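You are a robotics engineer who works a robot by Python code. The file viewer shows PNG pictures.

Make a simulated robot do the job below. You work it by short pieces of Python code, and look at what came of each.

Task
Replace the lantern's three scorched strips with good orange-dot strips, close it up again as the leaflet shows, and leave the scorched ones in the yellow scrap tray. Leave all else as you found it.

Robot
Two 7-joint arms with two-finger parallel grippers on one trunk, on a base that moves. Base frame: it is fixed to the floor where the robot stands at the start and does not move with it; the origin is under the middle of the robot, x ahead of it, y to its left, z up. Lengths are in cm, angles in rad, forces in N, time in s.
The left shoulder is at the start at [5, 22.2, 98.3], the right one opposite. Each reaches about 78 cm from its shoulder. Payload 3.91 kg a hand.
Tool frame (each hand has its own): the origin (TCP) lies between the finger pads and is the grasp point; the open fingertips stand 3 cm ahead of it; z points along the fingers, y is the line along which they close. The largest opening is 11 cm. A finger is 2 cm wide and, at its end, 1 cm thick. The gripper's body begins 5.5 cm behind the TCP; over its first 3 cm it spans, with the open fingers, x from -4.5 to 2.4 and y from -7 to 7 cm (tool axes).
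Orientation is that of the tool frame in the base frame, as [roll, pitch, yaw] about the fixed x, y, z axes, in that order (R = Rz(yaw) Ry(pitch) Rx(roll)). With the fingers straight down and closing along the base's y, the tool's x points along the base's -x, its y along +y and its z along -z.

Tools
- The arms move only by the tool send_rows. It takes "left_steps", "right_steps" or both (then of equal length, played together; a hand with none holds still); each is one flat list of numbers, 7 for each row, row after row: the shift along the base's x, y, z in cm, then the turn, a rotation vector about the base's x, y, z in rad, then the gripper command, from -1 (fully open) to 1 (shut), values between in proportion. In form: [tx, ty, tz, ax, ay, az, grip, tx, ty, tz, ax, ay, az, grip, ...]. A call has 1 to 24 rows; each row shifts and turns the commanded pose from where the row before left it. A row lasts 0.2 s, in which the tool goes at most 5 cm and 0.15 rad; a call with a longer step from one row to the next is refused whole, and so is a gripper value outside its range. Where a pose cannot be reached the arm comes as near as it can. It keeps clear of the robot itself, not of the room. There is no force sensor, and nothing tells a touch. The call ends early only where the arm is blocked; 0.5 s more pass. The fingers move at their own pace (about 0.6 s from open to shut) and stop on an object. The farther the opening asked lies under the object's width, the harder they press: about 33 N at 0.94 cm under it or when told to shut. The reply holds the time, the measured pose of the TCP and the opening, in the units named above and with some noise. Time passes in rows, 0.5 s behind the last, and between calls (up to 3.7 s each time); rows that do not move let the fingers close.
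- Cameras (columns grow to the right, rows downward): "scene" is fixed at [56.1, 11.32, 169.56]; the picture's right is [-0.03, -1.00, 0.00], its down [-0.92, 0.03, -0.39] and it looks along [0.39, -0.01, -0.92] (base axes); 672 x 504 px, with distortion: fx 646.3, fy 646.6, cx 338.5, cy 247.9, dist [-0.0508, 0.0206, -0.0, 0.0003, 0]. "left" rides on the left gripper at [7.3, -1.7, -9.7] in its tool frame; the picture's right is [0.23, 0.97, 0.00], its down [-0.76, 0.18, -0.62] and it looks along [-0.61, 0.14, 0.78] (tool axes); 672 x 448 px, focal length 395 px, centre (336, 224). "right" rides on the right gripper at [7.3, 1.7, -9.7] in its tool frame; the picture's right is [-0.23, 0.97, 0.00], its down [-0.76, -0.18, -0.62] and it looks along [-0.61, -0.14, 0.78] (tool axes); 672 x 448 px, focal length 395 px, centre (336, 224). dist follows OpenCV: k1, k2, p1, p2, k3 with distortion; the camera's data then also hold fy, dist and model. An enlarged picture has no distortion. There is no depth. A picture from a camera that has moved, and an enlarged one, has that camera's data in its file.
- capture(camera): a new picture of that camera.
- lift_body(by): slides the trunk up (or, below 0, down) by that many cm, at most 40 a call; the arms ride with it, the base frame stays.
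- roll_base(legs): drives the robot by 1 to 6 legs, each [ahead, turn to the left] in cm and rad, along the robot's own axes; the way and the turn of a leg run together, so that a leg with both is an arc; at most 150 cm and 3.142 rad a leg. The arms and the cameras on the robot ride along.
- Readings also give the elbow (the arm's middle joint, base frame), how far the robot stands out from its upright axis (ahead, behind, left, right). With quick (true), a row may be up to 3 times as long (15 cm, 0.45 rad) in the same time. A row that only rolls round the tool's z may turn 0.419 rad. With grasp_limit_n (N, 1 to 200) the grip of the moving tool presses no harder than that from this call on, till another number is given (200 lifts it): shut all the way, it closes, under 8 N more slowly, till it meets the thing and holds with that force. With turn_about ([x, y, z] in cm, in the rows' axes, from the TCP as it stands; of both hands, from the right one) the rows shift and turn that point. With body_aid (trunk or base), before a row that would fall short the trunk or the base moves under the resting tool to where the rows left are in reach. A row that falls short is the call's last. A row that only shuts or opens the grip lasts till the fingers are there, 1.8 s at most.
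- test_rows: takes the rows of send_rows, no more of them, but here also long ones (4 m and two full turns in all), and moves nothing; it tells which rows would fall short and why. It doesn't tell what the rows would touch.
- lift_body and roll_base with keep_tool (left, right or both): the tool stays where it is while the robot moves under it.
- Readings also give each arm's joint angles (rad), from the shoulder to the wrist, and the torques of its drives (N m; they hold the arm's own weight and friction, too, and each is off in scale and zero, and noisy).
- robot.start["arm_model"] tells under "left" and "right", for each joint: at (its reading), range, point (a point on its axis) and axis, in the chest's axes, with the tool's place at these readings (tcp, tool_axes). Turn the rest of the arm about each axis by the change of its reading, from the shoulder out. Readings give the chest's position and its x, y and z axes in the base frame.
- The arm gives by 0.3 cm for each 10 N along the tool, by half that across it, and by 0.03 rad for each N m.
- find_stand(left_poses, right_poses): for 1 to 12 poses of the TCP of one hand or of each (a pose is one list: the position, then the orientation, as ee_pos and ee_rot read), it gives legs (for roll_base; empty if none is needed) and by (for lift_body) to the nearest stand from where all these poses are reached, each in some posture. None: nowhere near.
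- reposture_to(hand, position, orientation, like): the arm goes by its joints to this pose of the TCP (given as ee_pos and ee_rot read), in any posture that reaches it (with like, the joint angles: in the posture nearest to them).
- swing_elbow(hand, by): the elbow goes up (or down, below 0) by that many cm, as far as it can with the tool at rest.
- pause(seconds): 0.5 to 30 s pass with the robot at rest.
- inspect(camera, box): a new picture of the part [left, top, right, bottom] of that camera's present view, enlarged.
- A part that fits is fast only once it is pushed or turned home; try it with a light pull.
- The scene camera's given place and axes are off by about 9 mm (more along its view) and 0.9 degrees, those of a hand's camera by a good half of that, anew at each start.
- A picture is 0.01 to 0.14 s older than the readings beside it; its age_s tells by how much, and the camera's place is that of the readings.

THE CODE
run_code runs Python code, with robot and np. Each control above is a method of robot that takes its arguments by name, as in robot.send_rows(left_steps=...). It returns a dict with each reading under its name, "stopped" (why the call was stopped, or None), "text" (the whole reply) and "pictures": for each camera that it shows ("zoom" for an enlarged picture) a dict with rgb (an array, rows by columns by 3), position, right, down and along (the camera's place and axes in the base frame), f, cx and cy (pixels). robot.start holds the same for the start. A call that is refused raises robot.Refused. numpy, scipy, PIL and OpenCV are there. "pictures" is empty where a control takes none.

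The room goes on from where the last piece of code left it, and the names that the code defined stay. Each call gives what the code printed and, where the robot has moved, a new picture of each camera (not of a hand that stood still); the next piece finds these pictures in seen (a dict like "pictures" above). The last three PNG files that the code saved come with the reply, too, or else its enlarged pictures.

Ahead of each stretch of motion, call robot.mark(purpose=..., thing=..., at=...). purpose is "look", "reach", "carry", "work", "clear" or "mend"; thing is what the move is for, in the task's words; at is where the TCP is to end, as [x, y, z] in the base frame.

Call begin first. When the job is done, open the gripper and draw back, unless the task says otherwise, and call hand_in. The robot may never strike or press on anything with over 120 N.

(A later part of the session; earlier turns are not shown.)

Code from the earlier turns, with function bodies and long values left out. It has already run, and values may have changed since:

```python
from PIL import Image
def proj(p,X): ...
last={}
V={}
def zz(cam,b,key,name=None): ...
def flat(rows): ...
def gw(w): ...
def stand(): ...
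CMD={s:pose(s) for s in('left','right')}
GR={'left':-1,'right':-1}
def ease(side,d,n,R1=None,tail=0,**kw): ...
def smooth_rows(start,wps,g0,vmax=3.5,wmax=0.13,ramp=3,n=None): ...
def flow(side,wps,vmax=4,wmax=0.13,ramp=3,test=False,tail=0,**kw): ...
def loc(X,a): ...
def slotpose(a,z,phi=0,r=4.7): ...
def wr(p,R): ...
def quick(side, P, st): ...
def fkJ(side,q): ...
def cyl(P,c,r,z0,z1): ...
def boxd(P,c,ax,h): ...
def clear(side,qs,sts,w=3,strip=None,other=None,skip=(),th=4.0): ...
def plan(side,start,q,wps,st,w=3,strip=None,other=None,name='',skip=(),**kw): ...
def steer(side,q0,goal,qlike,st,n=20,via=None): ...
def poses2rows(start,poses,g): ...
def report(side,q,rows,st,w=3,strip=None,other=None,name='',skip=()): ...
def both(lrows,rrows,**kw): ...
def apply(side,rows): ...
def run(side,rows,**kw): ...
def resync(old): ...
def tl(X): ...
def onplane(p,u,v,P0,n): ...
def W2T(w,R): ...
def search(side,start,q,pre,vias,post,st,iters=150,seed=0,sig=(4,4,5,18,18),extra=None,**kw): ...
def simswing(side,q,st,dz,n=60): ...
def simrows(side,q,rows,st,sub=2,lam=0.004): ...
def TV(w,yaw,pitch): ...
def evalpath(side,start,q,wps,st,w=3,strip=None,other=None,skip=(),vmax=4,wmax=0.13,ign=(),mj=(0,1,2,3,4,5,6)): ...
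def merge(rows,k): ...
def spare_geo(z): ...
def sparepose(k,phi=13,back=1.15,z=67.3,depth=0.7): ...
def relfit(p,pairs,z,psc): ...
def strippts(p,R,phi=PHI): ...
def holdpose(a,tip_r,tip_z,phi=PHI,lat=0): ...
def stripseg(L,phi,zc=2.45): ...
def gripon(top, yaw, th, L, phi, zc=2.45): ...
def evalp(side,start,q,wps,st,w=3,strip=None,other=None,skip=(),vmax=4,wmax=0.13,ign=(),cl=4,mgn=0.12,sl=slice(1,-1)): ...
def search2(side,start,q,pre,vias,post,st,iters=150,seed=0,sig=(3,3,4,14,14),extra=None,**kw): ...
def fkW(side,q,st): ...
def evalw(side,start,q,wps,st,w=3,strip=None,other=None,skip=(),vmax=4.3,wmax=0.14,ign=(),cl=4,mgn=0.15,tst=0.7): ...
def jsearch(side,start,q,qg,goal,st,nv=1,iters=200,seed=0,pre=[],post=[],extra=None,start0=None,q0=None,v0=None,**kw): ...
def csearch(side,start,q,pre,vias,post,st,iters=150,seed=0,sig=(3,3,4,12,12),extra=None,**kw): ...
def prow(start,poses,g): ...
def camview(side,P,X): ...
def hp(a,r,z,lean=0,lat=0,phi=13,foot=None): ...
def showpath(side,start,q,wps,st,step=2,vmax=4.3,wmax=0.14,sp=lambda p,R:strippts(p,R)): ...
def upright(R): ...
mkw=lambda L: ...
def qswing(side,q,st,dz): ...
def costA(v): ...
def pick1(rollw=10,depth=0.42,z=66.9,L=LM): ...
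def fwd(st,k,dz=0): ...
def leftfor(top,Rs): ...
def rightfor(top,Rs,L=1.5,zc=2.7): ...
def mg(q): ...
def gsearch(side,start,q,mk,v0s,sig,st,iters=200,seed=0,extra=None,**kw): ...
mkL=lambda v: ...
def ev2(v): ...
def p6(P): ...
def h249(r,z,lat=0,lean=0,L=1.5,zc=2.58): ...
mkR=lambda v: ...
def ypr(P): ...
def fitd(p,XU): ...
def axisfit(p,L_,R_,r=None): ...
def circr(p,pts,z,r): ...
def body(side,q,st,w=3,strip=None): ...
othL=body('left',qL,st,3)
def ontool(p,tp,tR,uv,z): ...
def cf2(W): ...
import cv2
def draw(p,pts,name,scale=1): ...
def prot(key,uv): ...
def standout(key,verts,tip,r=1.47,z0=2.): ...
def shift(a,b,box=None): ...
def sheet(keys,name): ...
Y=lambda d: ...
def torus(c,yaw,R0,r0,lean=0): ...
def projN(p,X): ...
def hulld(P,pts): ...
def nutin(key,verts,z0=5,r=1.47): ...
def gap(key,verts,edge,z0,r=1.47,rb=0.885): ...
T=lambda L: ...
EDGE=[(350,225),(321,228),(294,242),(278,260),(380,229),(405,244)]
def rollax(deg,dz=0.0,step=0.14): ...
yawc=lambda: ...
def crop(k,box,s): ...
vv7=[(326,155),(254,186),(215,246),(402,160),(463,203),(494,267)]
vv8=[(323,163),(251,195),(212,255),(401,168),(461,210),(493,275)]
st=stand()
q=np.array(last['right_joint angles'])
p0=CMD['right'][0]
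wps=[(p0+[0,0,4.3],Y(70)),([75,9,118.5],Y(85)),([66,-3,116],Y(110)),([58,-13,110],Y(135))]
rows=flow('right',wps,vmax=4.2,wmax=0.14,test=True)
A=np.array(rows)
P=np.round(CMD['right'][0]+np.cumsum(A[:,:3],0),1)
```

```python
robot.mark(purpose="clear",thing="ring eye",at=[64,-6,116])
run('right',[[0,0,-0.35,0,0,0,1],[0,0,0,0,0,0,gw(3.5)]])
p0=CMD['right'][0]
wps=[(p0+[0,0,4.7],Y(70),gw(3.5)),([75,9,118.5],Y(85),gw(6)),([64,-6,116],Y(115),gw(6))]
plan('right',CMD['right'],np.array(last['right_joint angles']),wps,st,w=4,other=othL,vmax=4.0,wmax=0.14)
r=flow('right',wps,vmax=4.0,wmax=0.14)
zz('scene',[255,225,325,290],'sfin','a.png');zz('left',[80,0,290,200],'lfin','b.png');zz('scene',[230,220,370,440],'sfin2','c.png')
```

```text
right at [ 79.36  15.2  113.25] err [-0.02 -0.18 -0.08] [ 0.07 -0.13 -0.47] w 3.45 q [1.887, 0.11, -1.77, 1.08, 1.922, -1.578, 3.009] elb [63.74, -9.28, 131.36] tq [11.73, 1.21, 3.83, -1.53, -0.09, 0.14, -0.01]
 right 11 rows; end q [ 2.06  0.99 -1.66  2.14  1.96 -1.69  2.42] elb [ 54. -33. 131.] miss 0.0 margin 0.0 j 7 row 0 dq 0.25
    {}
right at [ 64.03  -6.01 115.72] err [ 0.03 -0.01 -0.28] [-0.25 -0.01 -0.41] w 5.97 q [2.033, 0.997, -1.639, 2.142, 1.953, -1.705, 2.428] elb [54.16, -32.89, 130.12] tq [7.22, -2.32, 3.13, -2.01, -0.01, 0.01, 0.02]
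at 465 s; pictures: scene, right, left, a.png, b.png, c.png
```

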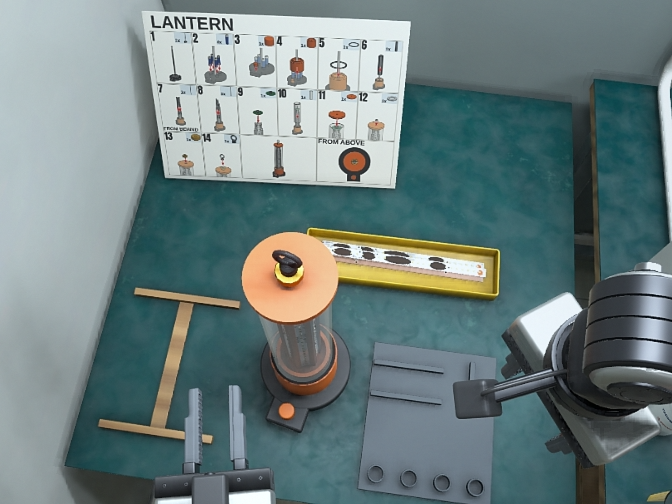

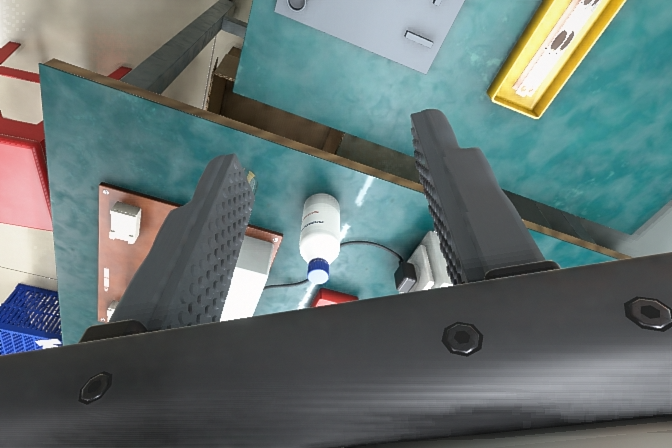

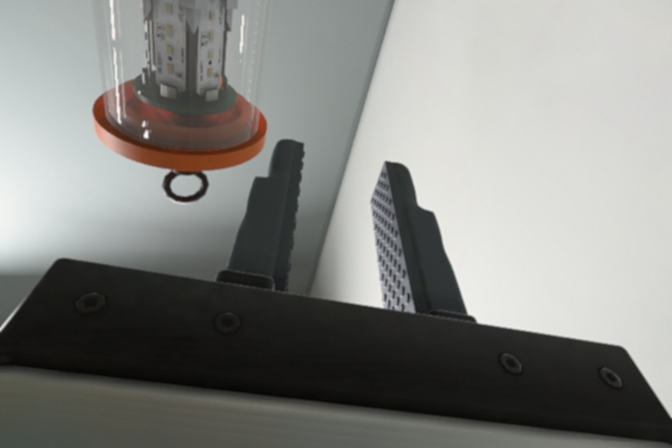

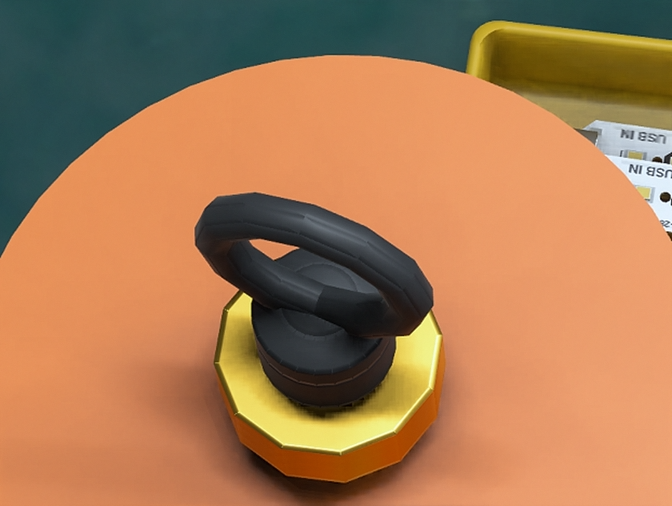

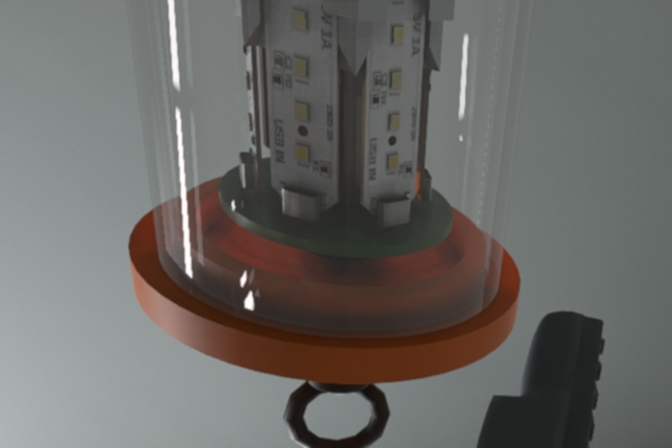

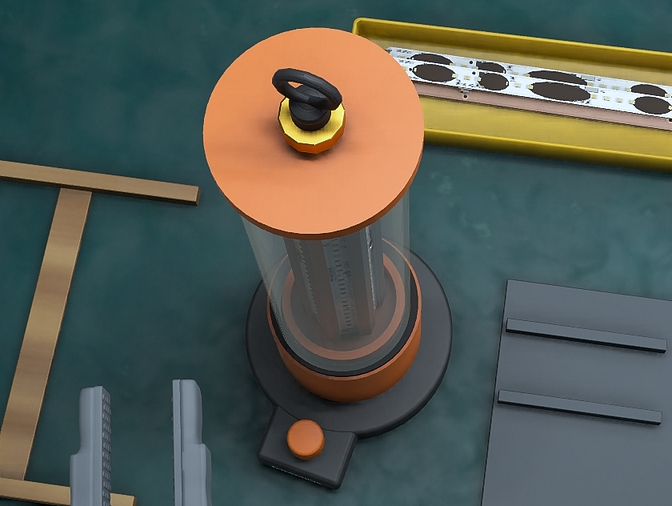

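```python
def boxof(k):
    p=V[k];h,w=p['rgb'].shape[:2];S=robot.start['pictures']['scene']
    pts=[]
    for u,v in [(0,0),(w,h)]:
        X=np.array(S['position'])+100*(np.array(S['along'])+np.array(S['right'])*(u-p['cx'])/p['f']+np.array(S['down'])*(v-p['cy'])/p['f']);pts+=list(proj(S,X))
    return [int(round(x)) for x in pts]
def compare(k,name):
    b=boxof(k);n=zz('scene',b,'tmpc');o=V[k];s=n['f']/o['f']
    M=np.array([[s,0,n['cx']-s*o['cx']],[0,s,n['cy']-s*o['cy']]])
    A=cv2.warpAffine(np.asarray(o['rgb']).astype('uint8'),M,n['rgb'].shape[1::-1]);B=np.asarray(n['rgb']).astype('uint8')
    g=lambda I:cv2.cvtColor(I,cv2.COLOR_RGB2GRAY)
    Image.fromarray(np.hstack([A,B,np.dstack([g(A),g(B),g(B)])])).save(name);print(k,b)
compare('Stop','a.png');compare('ps','b.png');compare('pb','c.png')
```

```text
Stop [253, 238, 327, 294]
Traceback (most recent call last):
  File "code321", line 13, in <module>
    compare('Stop','a.png');compare('ps','b.png');compare('pb','c.png')
                            ~~~~~~~^^^^^^^^^^^^^^
  File "code321", line 8, in compare
    b=boxof(k);n=zz('scene',b,'tmpc');o=V[k];s=n['f']/o['f']
                 ~~^^^^^^^^^^^^^^^^^^
  File "code12", line 4, in zz
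    r=robot.inspect(camera=cam,box=b);p=r['pictures']['zoom'];p['cam']=cam
Refused: 509 is not a number from 0 to 504
at 465 s; pictures: none, as the robot has not moved
```

```python
_b=boxof
def boxof(k):
    b=_b(k);return [max(0,b[0]),max(0,b[1]),min(672,b[2]),min(504,b[3])]
compare('Stop','a.png');compare('pt','b.png');compare('pb','c.png')
```

```text
Stop [253, 238, 327, 294]
pt [225, 225, 365, 330]
pb [218, 310, 392, 440]
at 465 s; pictures: none, as the robot has not moved
```

```python
import os
for a,b in zip('abc',['cmp1','cmp2','cmp3']):
    Image.open(a+'.png').save(b+'.png')
print(os.listdir('.')[:5])
```

```text
['now.json', '.link', '.new', 'a.png', '.mark']
at 465 s; pictures: none, as the robot has not moved
```

```python
for a,b in zip('abc',['d1','d2','d3']):
    I=np.asarray(Image.open(a+'.png'));w=I.shape[1]//3
    Image.fromarray(np.vstack([np.hstack([I[:,:w],I[:,w:2*w]]),np.hstack([I[:,2*w:],np.zeros_like(I[:,:w])])])).save(b+'.png');print(I.shape)
```

```text
(506, 2016, 3)
(506, 2016, 3)
(506, 2016, 3)
at 465 s; pictures: d1.png, d2.png, d3.png
```

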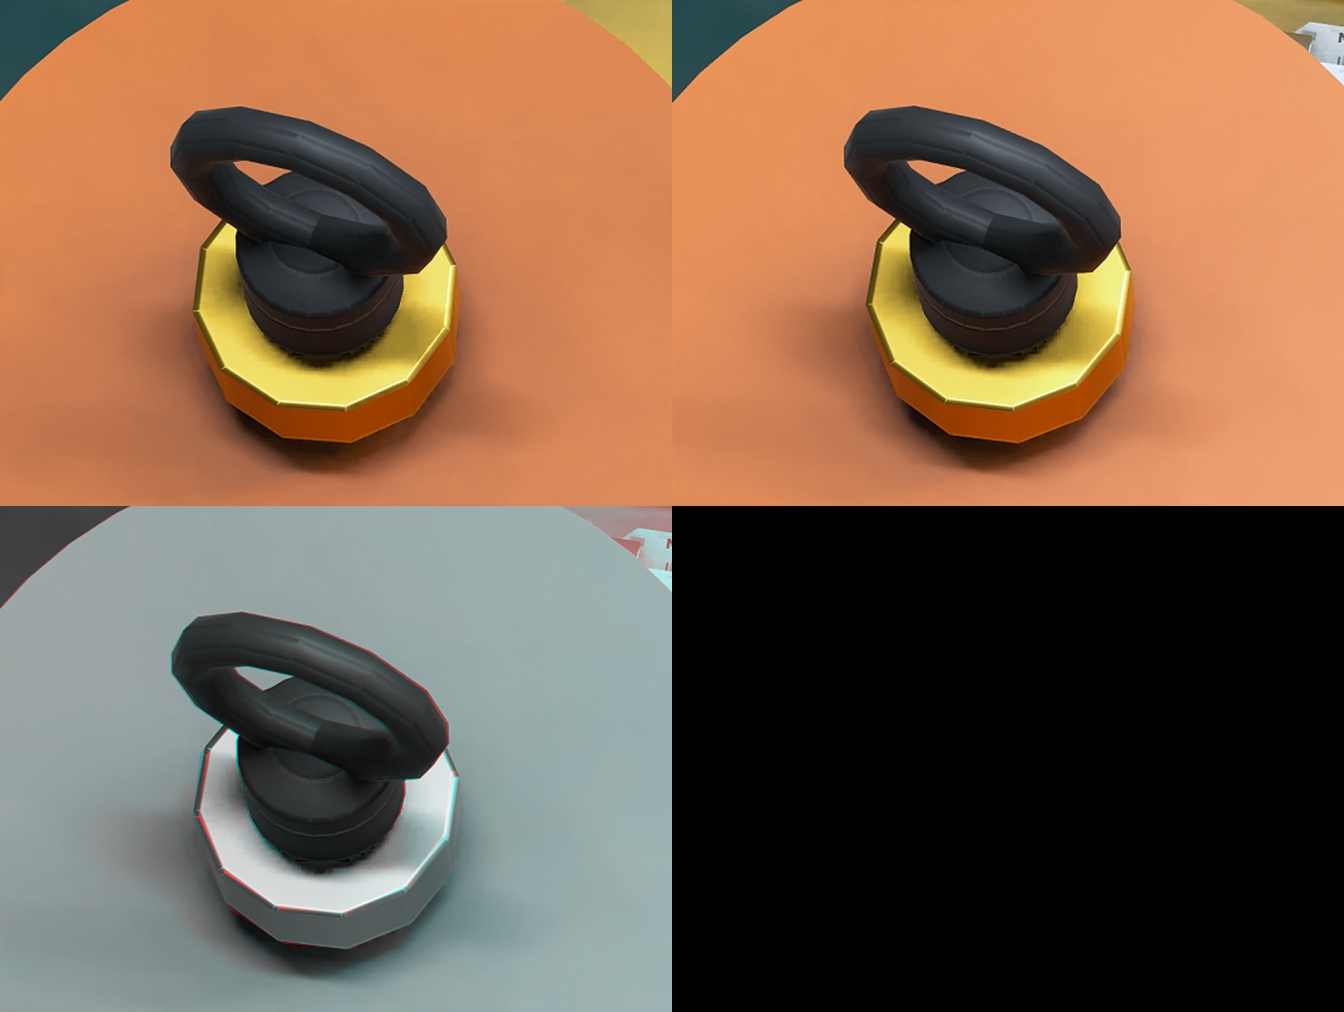

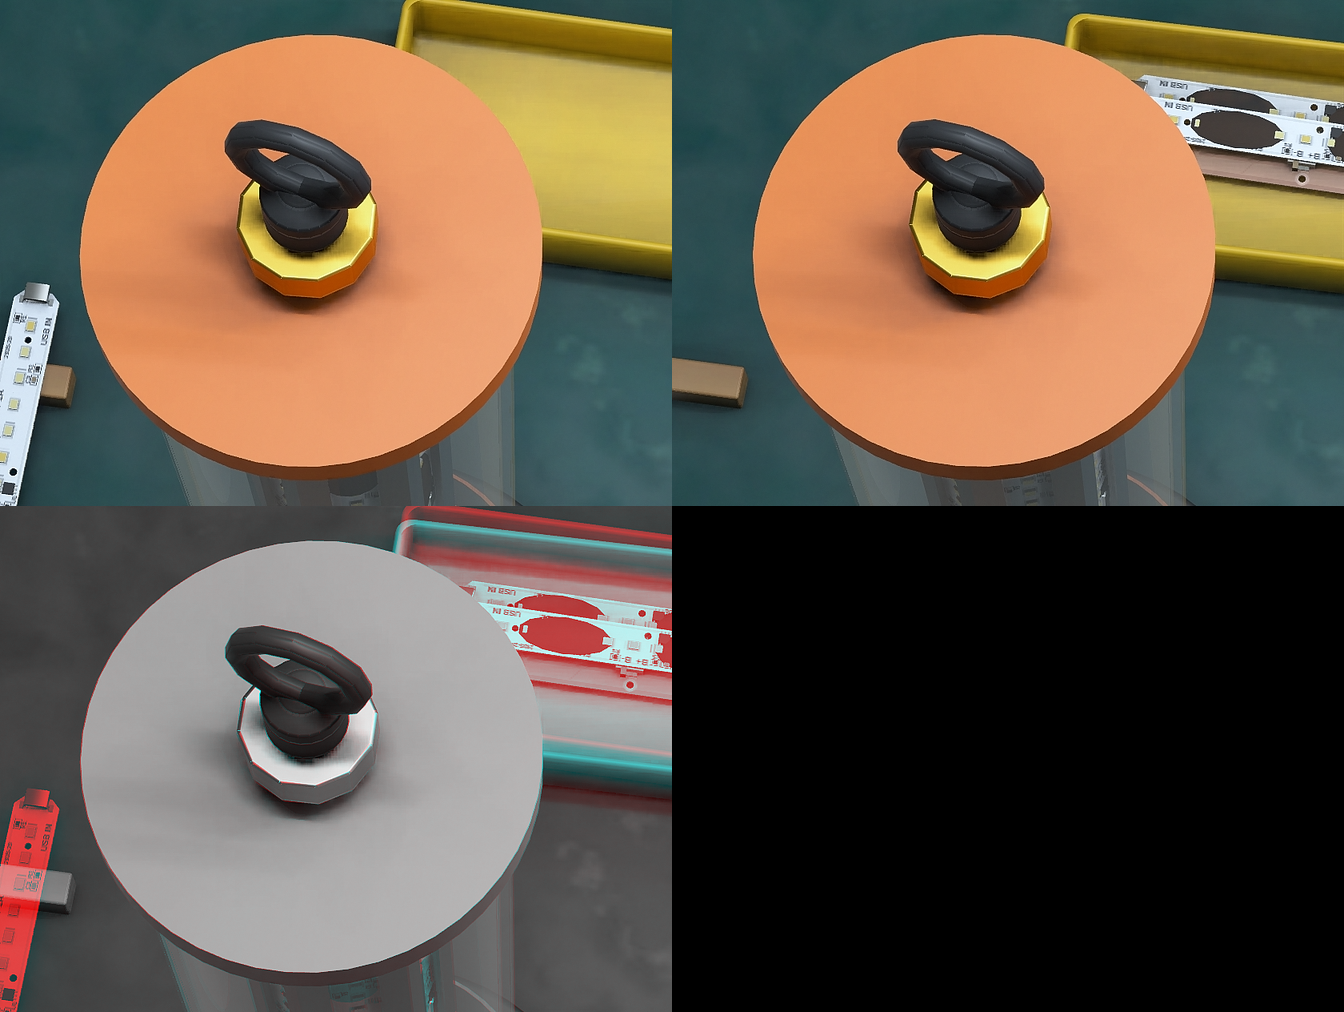

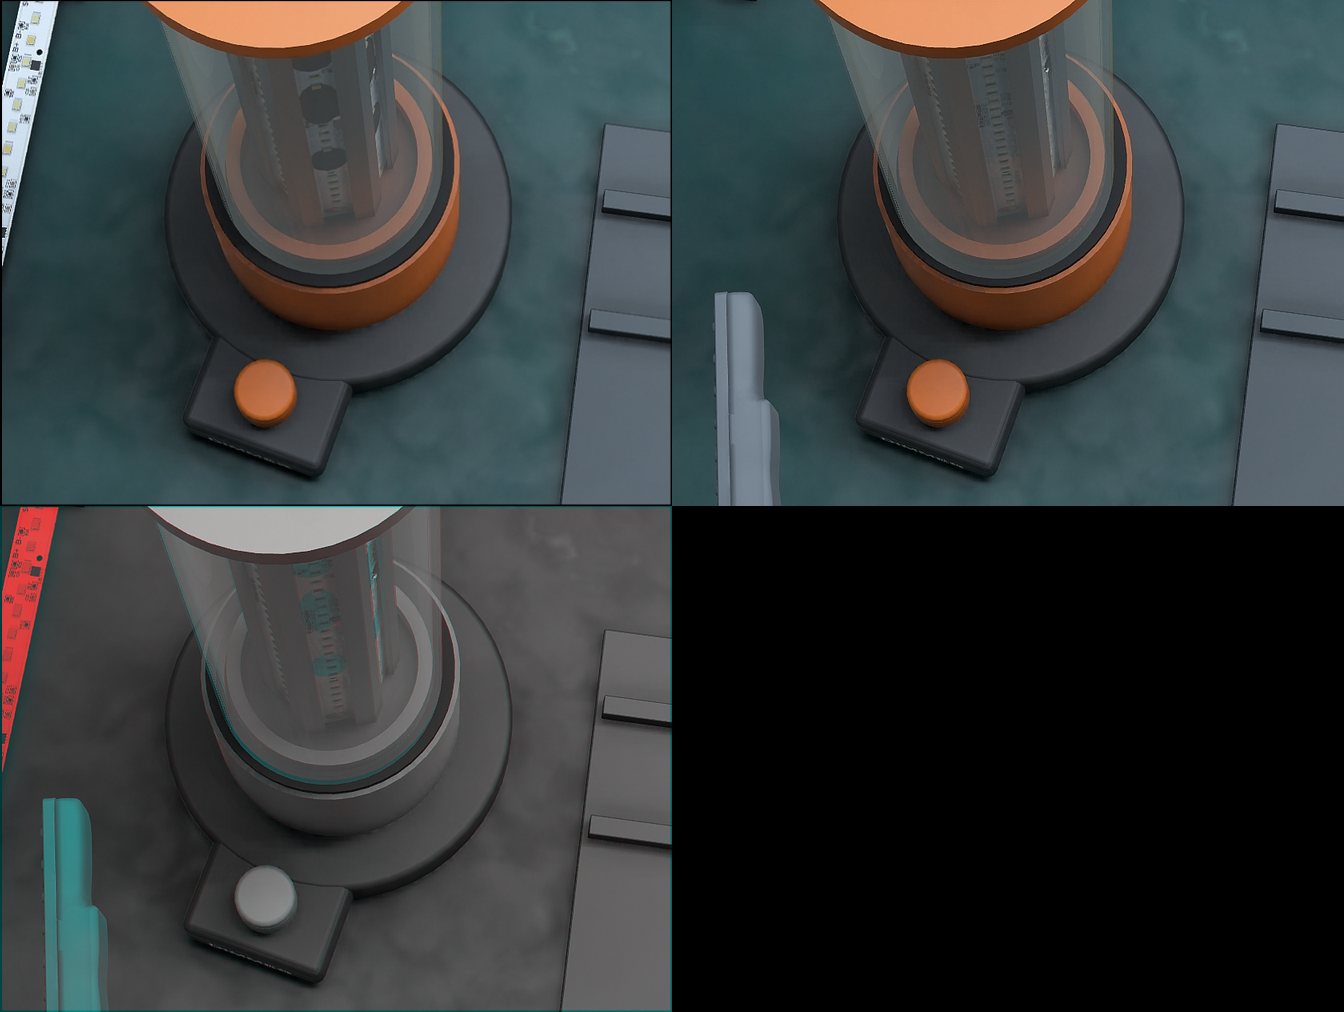

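```python
zz('left',[130,30,245,120],'lfin2')
im=np.asarray(V['lfin2']['rgb']).astype('float')[::-1,::-1];Image.fromarray(np.clip((im/255)**0.7*330,0,255).astype('uint8')).save('a.png')
zz('scene',[295,205,515,320],'tfin','b.png')
A=np.asarray(robot.start['pictures']['scene']['rgb']).astype('uint8');B=np.asarray(robot.capture(camera='scene')['pictures']['scene']['rgb']).astype('uint8')
g=lambda I:cv2.cvtColor(I,cv2.COLOR_RGB2GRAY)
Image.fromarray(np.vstack([np.hstack([A,B]),np.hstack([np.dstack([g(A),g(B),g(B)]),np.zeros_like(A)])])).save('c.png')
```

```text
at 465 s; pictures: a.png, b.png, c.png
```

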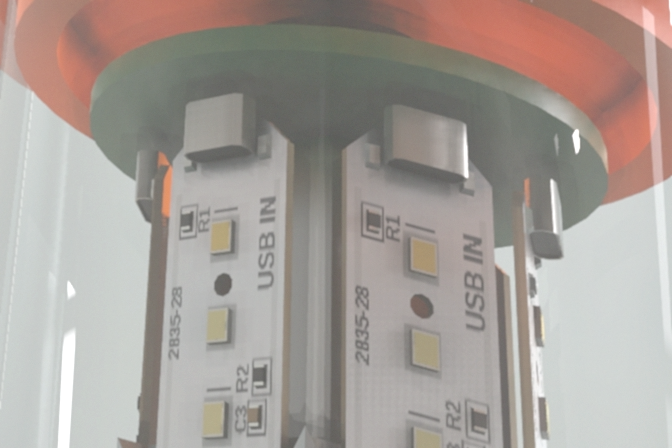

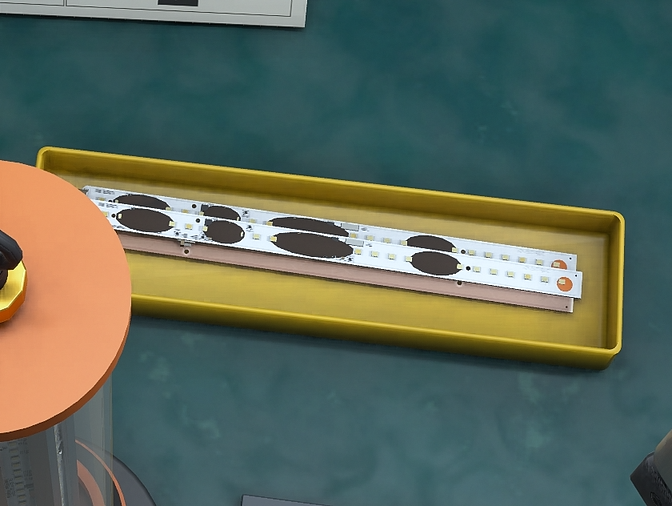

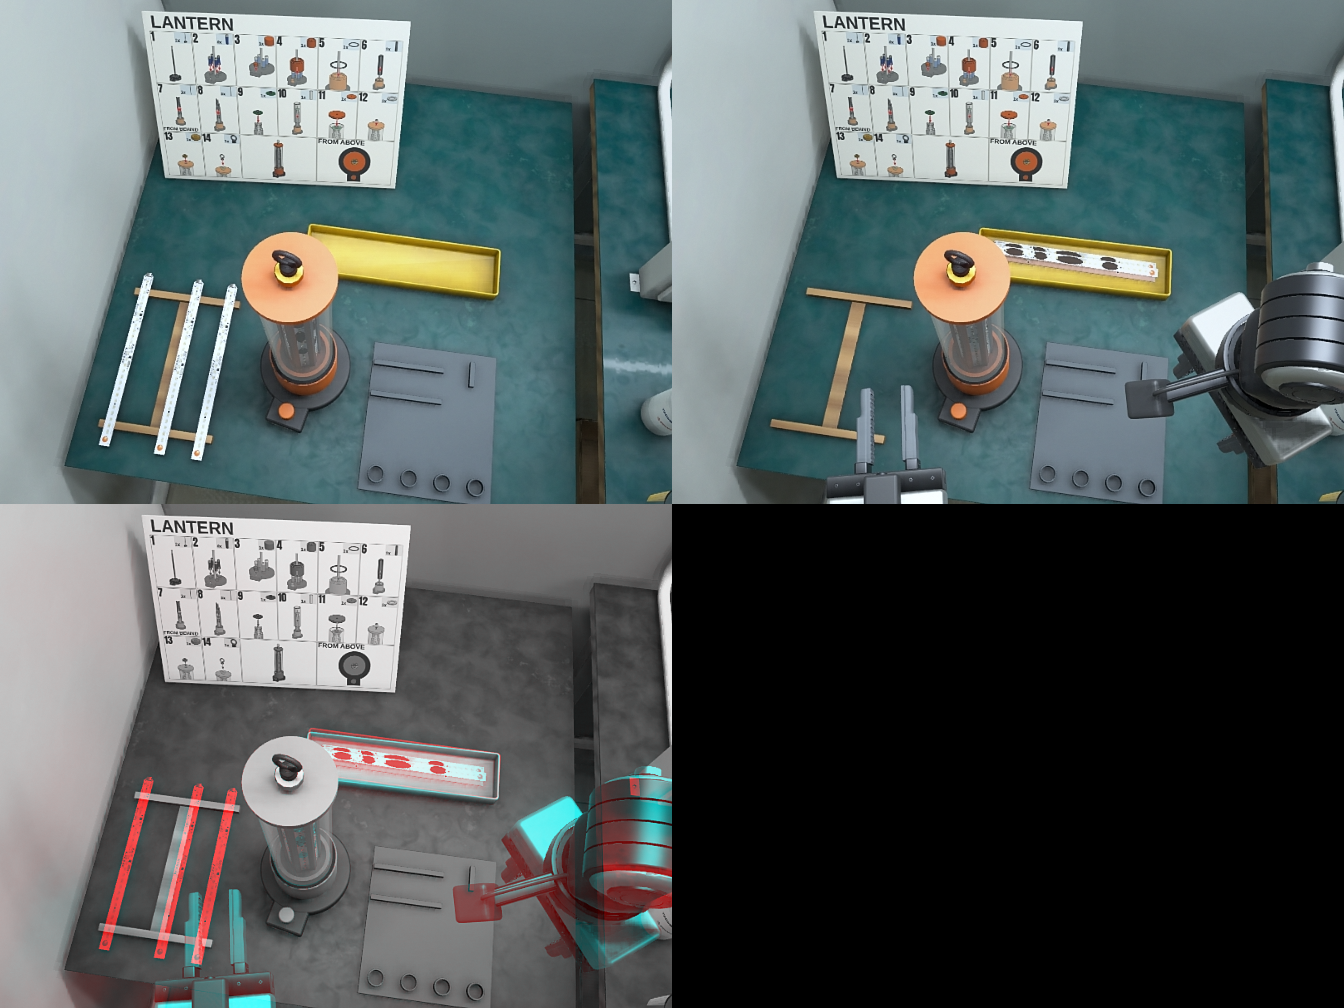

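```python
sheet(['R27','R28','rb5','L27','lb6','lt'],'a.png')
sheet(['L1a','L1b','pl','L22a'],'b.png')
```

```text
at 465 s; pictures: a.png, b.png
```

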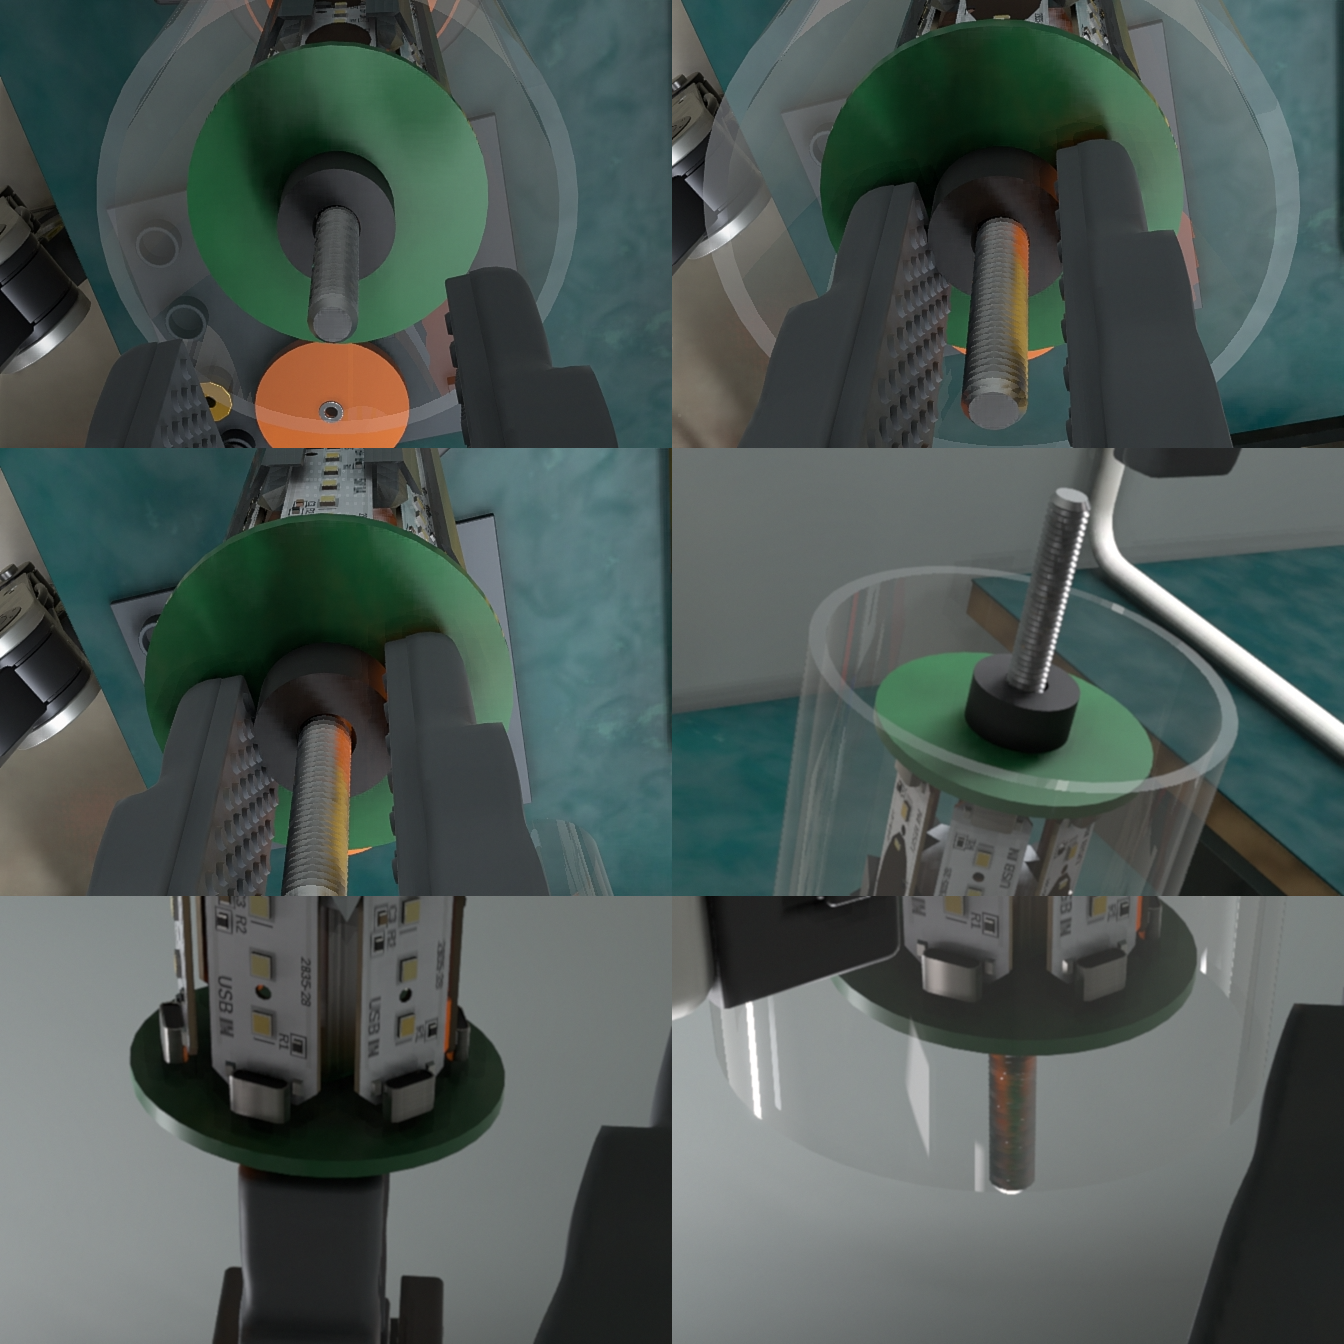

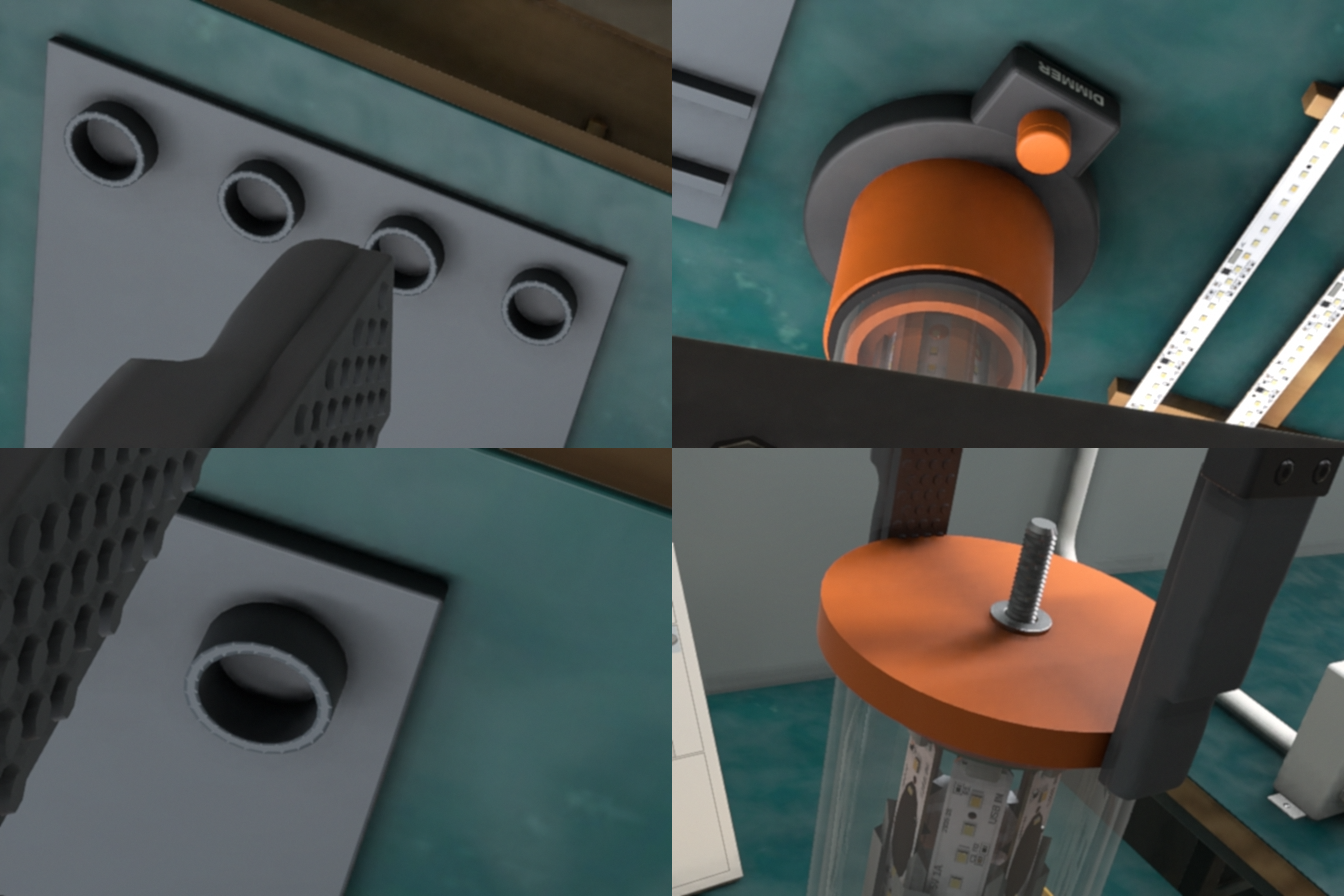

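```python
st=stand();ql=np.array(last['left_joint angles']);pL,RL=CMD['left']
print(ql,last['left_elbow'])
for tgt in [[58,22.5,102],[58,23.5,103],[59,22,104]]:
    wl=[(np.array(tgt,float),RL,gw(6))]
    plan('left',CMD['left'],ql,wl,st,w=6,vmax=3,wmax=0.14)
    flow('left',wl,vmax=3,test=True)
```

```text
[ 0.017  0.459 -0.925  2.257 -1.073 -1.018  1.204] [30.2, 44.89, 95.23]
 left 6 rows; end q [-0.19  0.52 -1.06  2.39 -1.34 -1.09  1.25] elb [24. 46. 96.] miss 0.0 margin 0.12 j 4 row 5 dq 0.08
    {}
6 left hand would fall short: row 5, 6 (row 5: the arm would meet the robot's body; short by 0.6 cm and 0.0 rad; the last pose is in reach with the trunk moved by -40.0 cm; with body_aid the robot looks for a place from which the rows are in reach)
 left 6 rows; end q [-0.19  0.55 -1.03  2.44 -1.3  -1.09  1.23] elb [24. 47. 96.] miss 0.0 margin 0.07 j 4 row 5 dq 0.07
    {}
6 left hand would fall short: row 5 (row 5: the arm would meet the robot's body; short by 0.5 cm and 0.0 rad; the last pose is in reach with the trunk moved by -40.0 cm; with body_aid the robot looks for a place from which the rows are in reach)
 left 6 rows; end q [-0.14  0.47 -1.05  2.43 -1.26 -1.11  1.15] elb [26. 45. 95.] miss 0.0 margin 0.09 j 4 row 5 dq 0.06
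    {}
6 every row is in reach
at 465 s; pictures: scene
```

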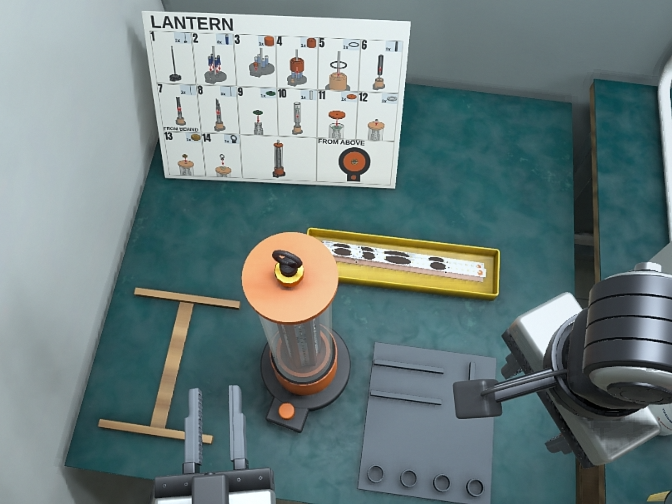

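```python
wl=[(np.array([61,23.8,102.5]),RL,gw(6))]
plan('left',CMD['left'],ql,wl,st,w=6,vmax=3,wmax=0.14)
rows=smooth_rows(CMD['left'],wl,GR['left'],3,0.13,3);tx=robot.test_rows(left_steps=flat(rows))['text'];print(tx)
if 'every row is in reach' in tx:
    robot.mark(purpose="clear",thing="lantern",at=[61,23.8,102.5])
    flow('left',wl,vmax=3)
zz('scene',[230,220,370,440],'sfin3','a.png')
print(shift('sfin2','sfin3',(190,20,440,250)))
```

```text
left 5 rows; end q [-0.11  0.53 -0.98  2.38 -1.2  -1.06  1.23] elb [26. 46. 96.] miss 0.0 margin 0.13 j 4 row 4 dq 0.05
    {}
every row is in reach
left at [ 60.96  23.67 102.58] err [-0.04 -0.13  0.08] [0.21 0.07 0.46] w 5.98 q [-0.058, 0.559, -1.033, 2.381, -1.196, -1.115, 1.251] elb [27.47, 47.08, 96.34] tq [4.43, 0.72, 1.37, 6.08, -0.86, 0.27, 0.0]
((0.0014410210214919061, 0.002208888884652538), 0.9950752968152364)
at 466 s; pictures: scene, left, a.png
```

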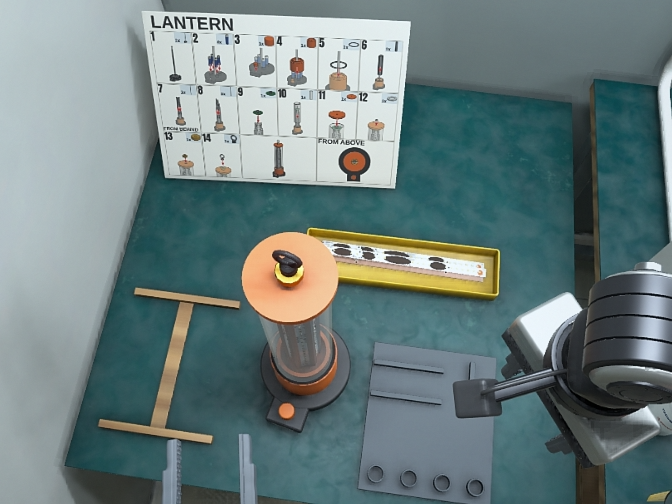

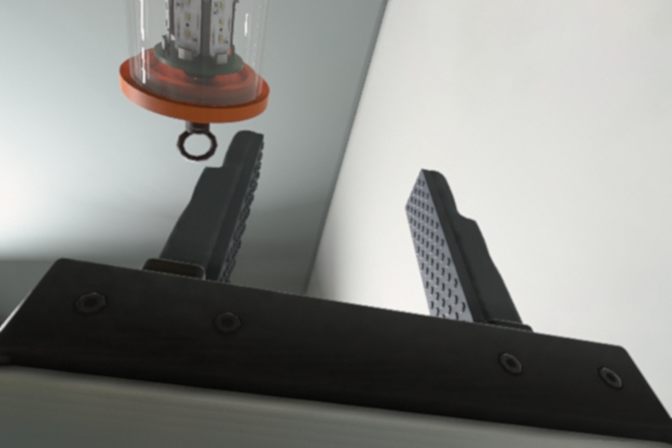

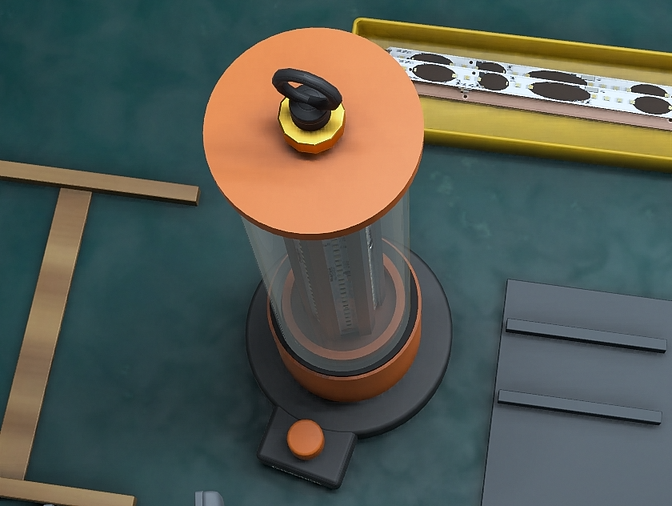

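Request:
hand_in()

```text
Handed in.
```

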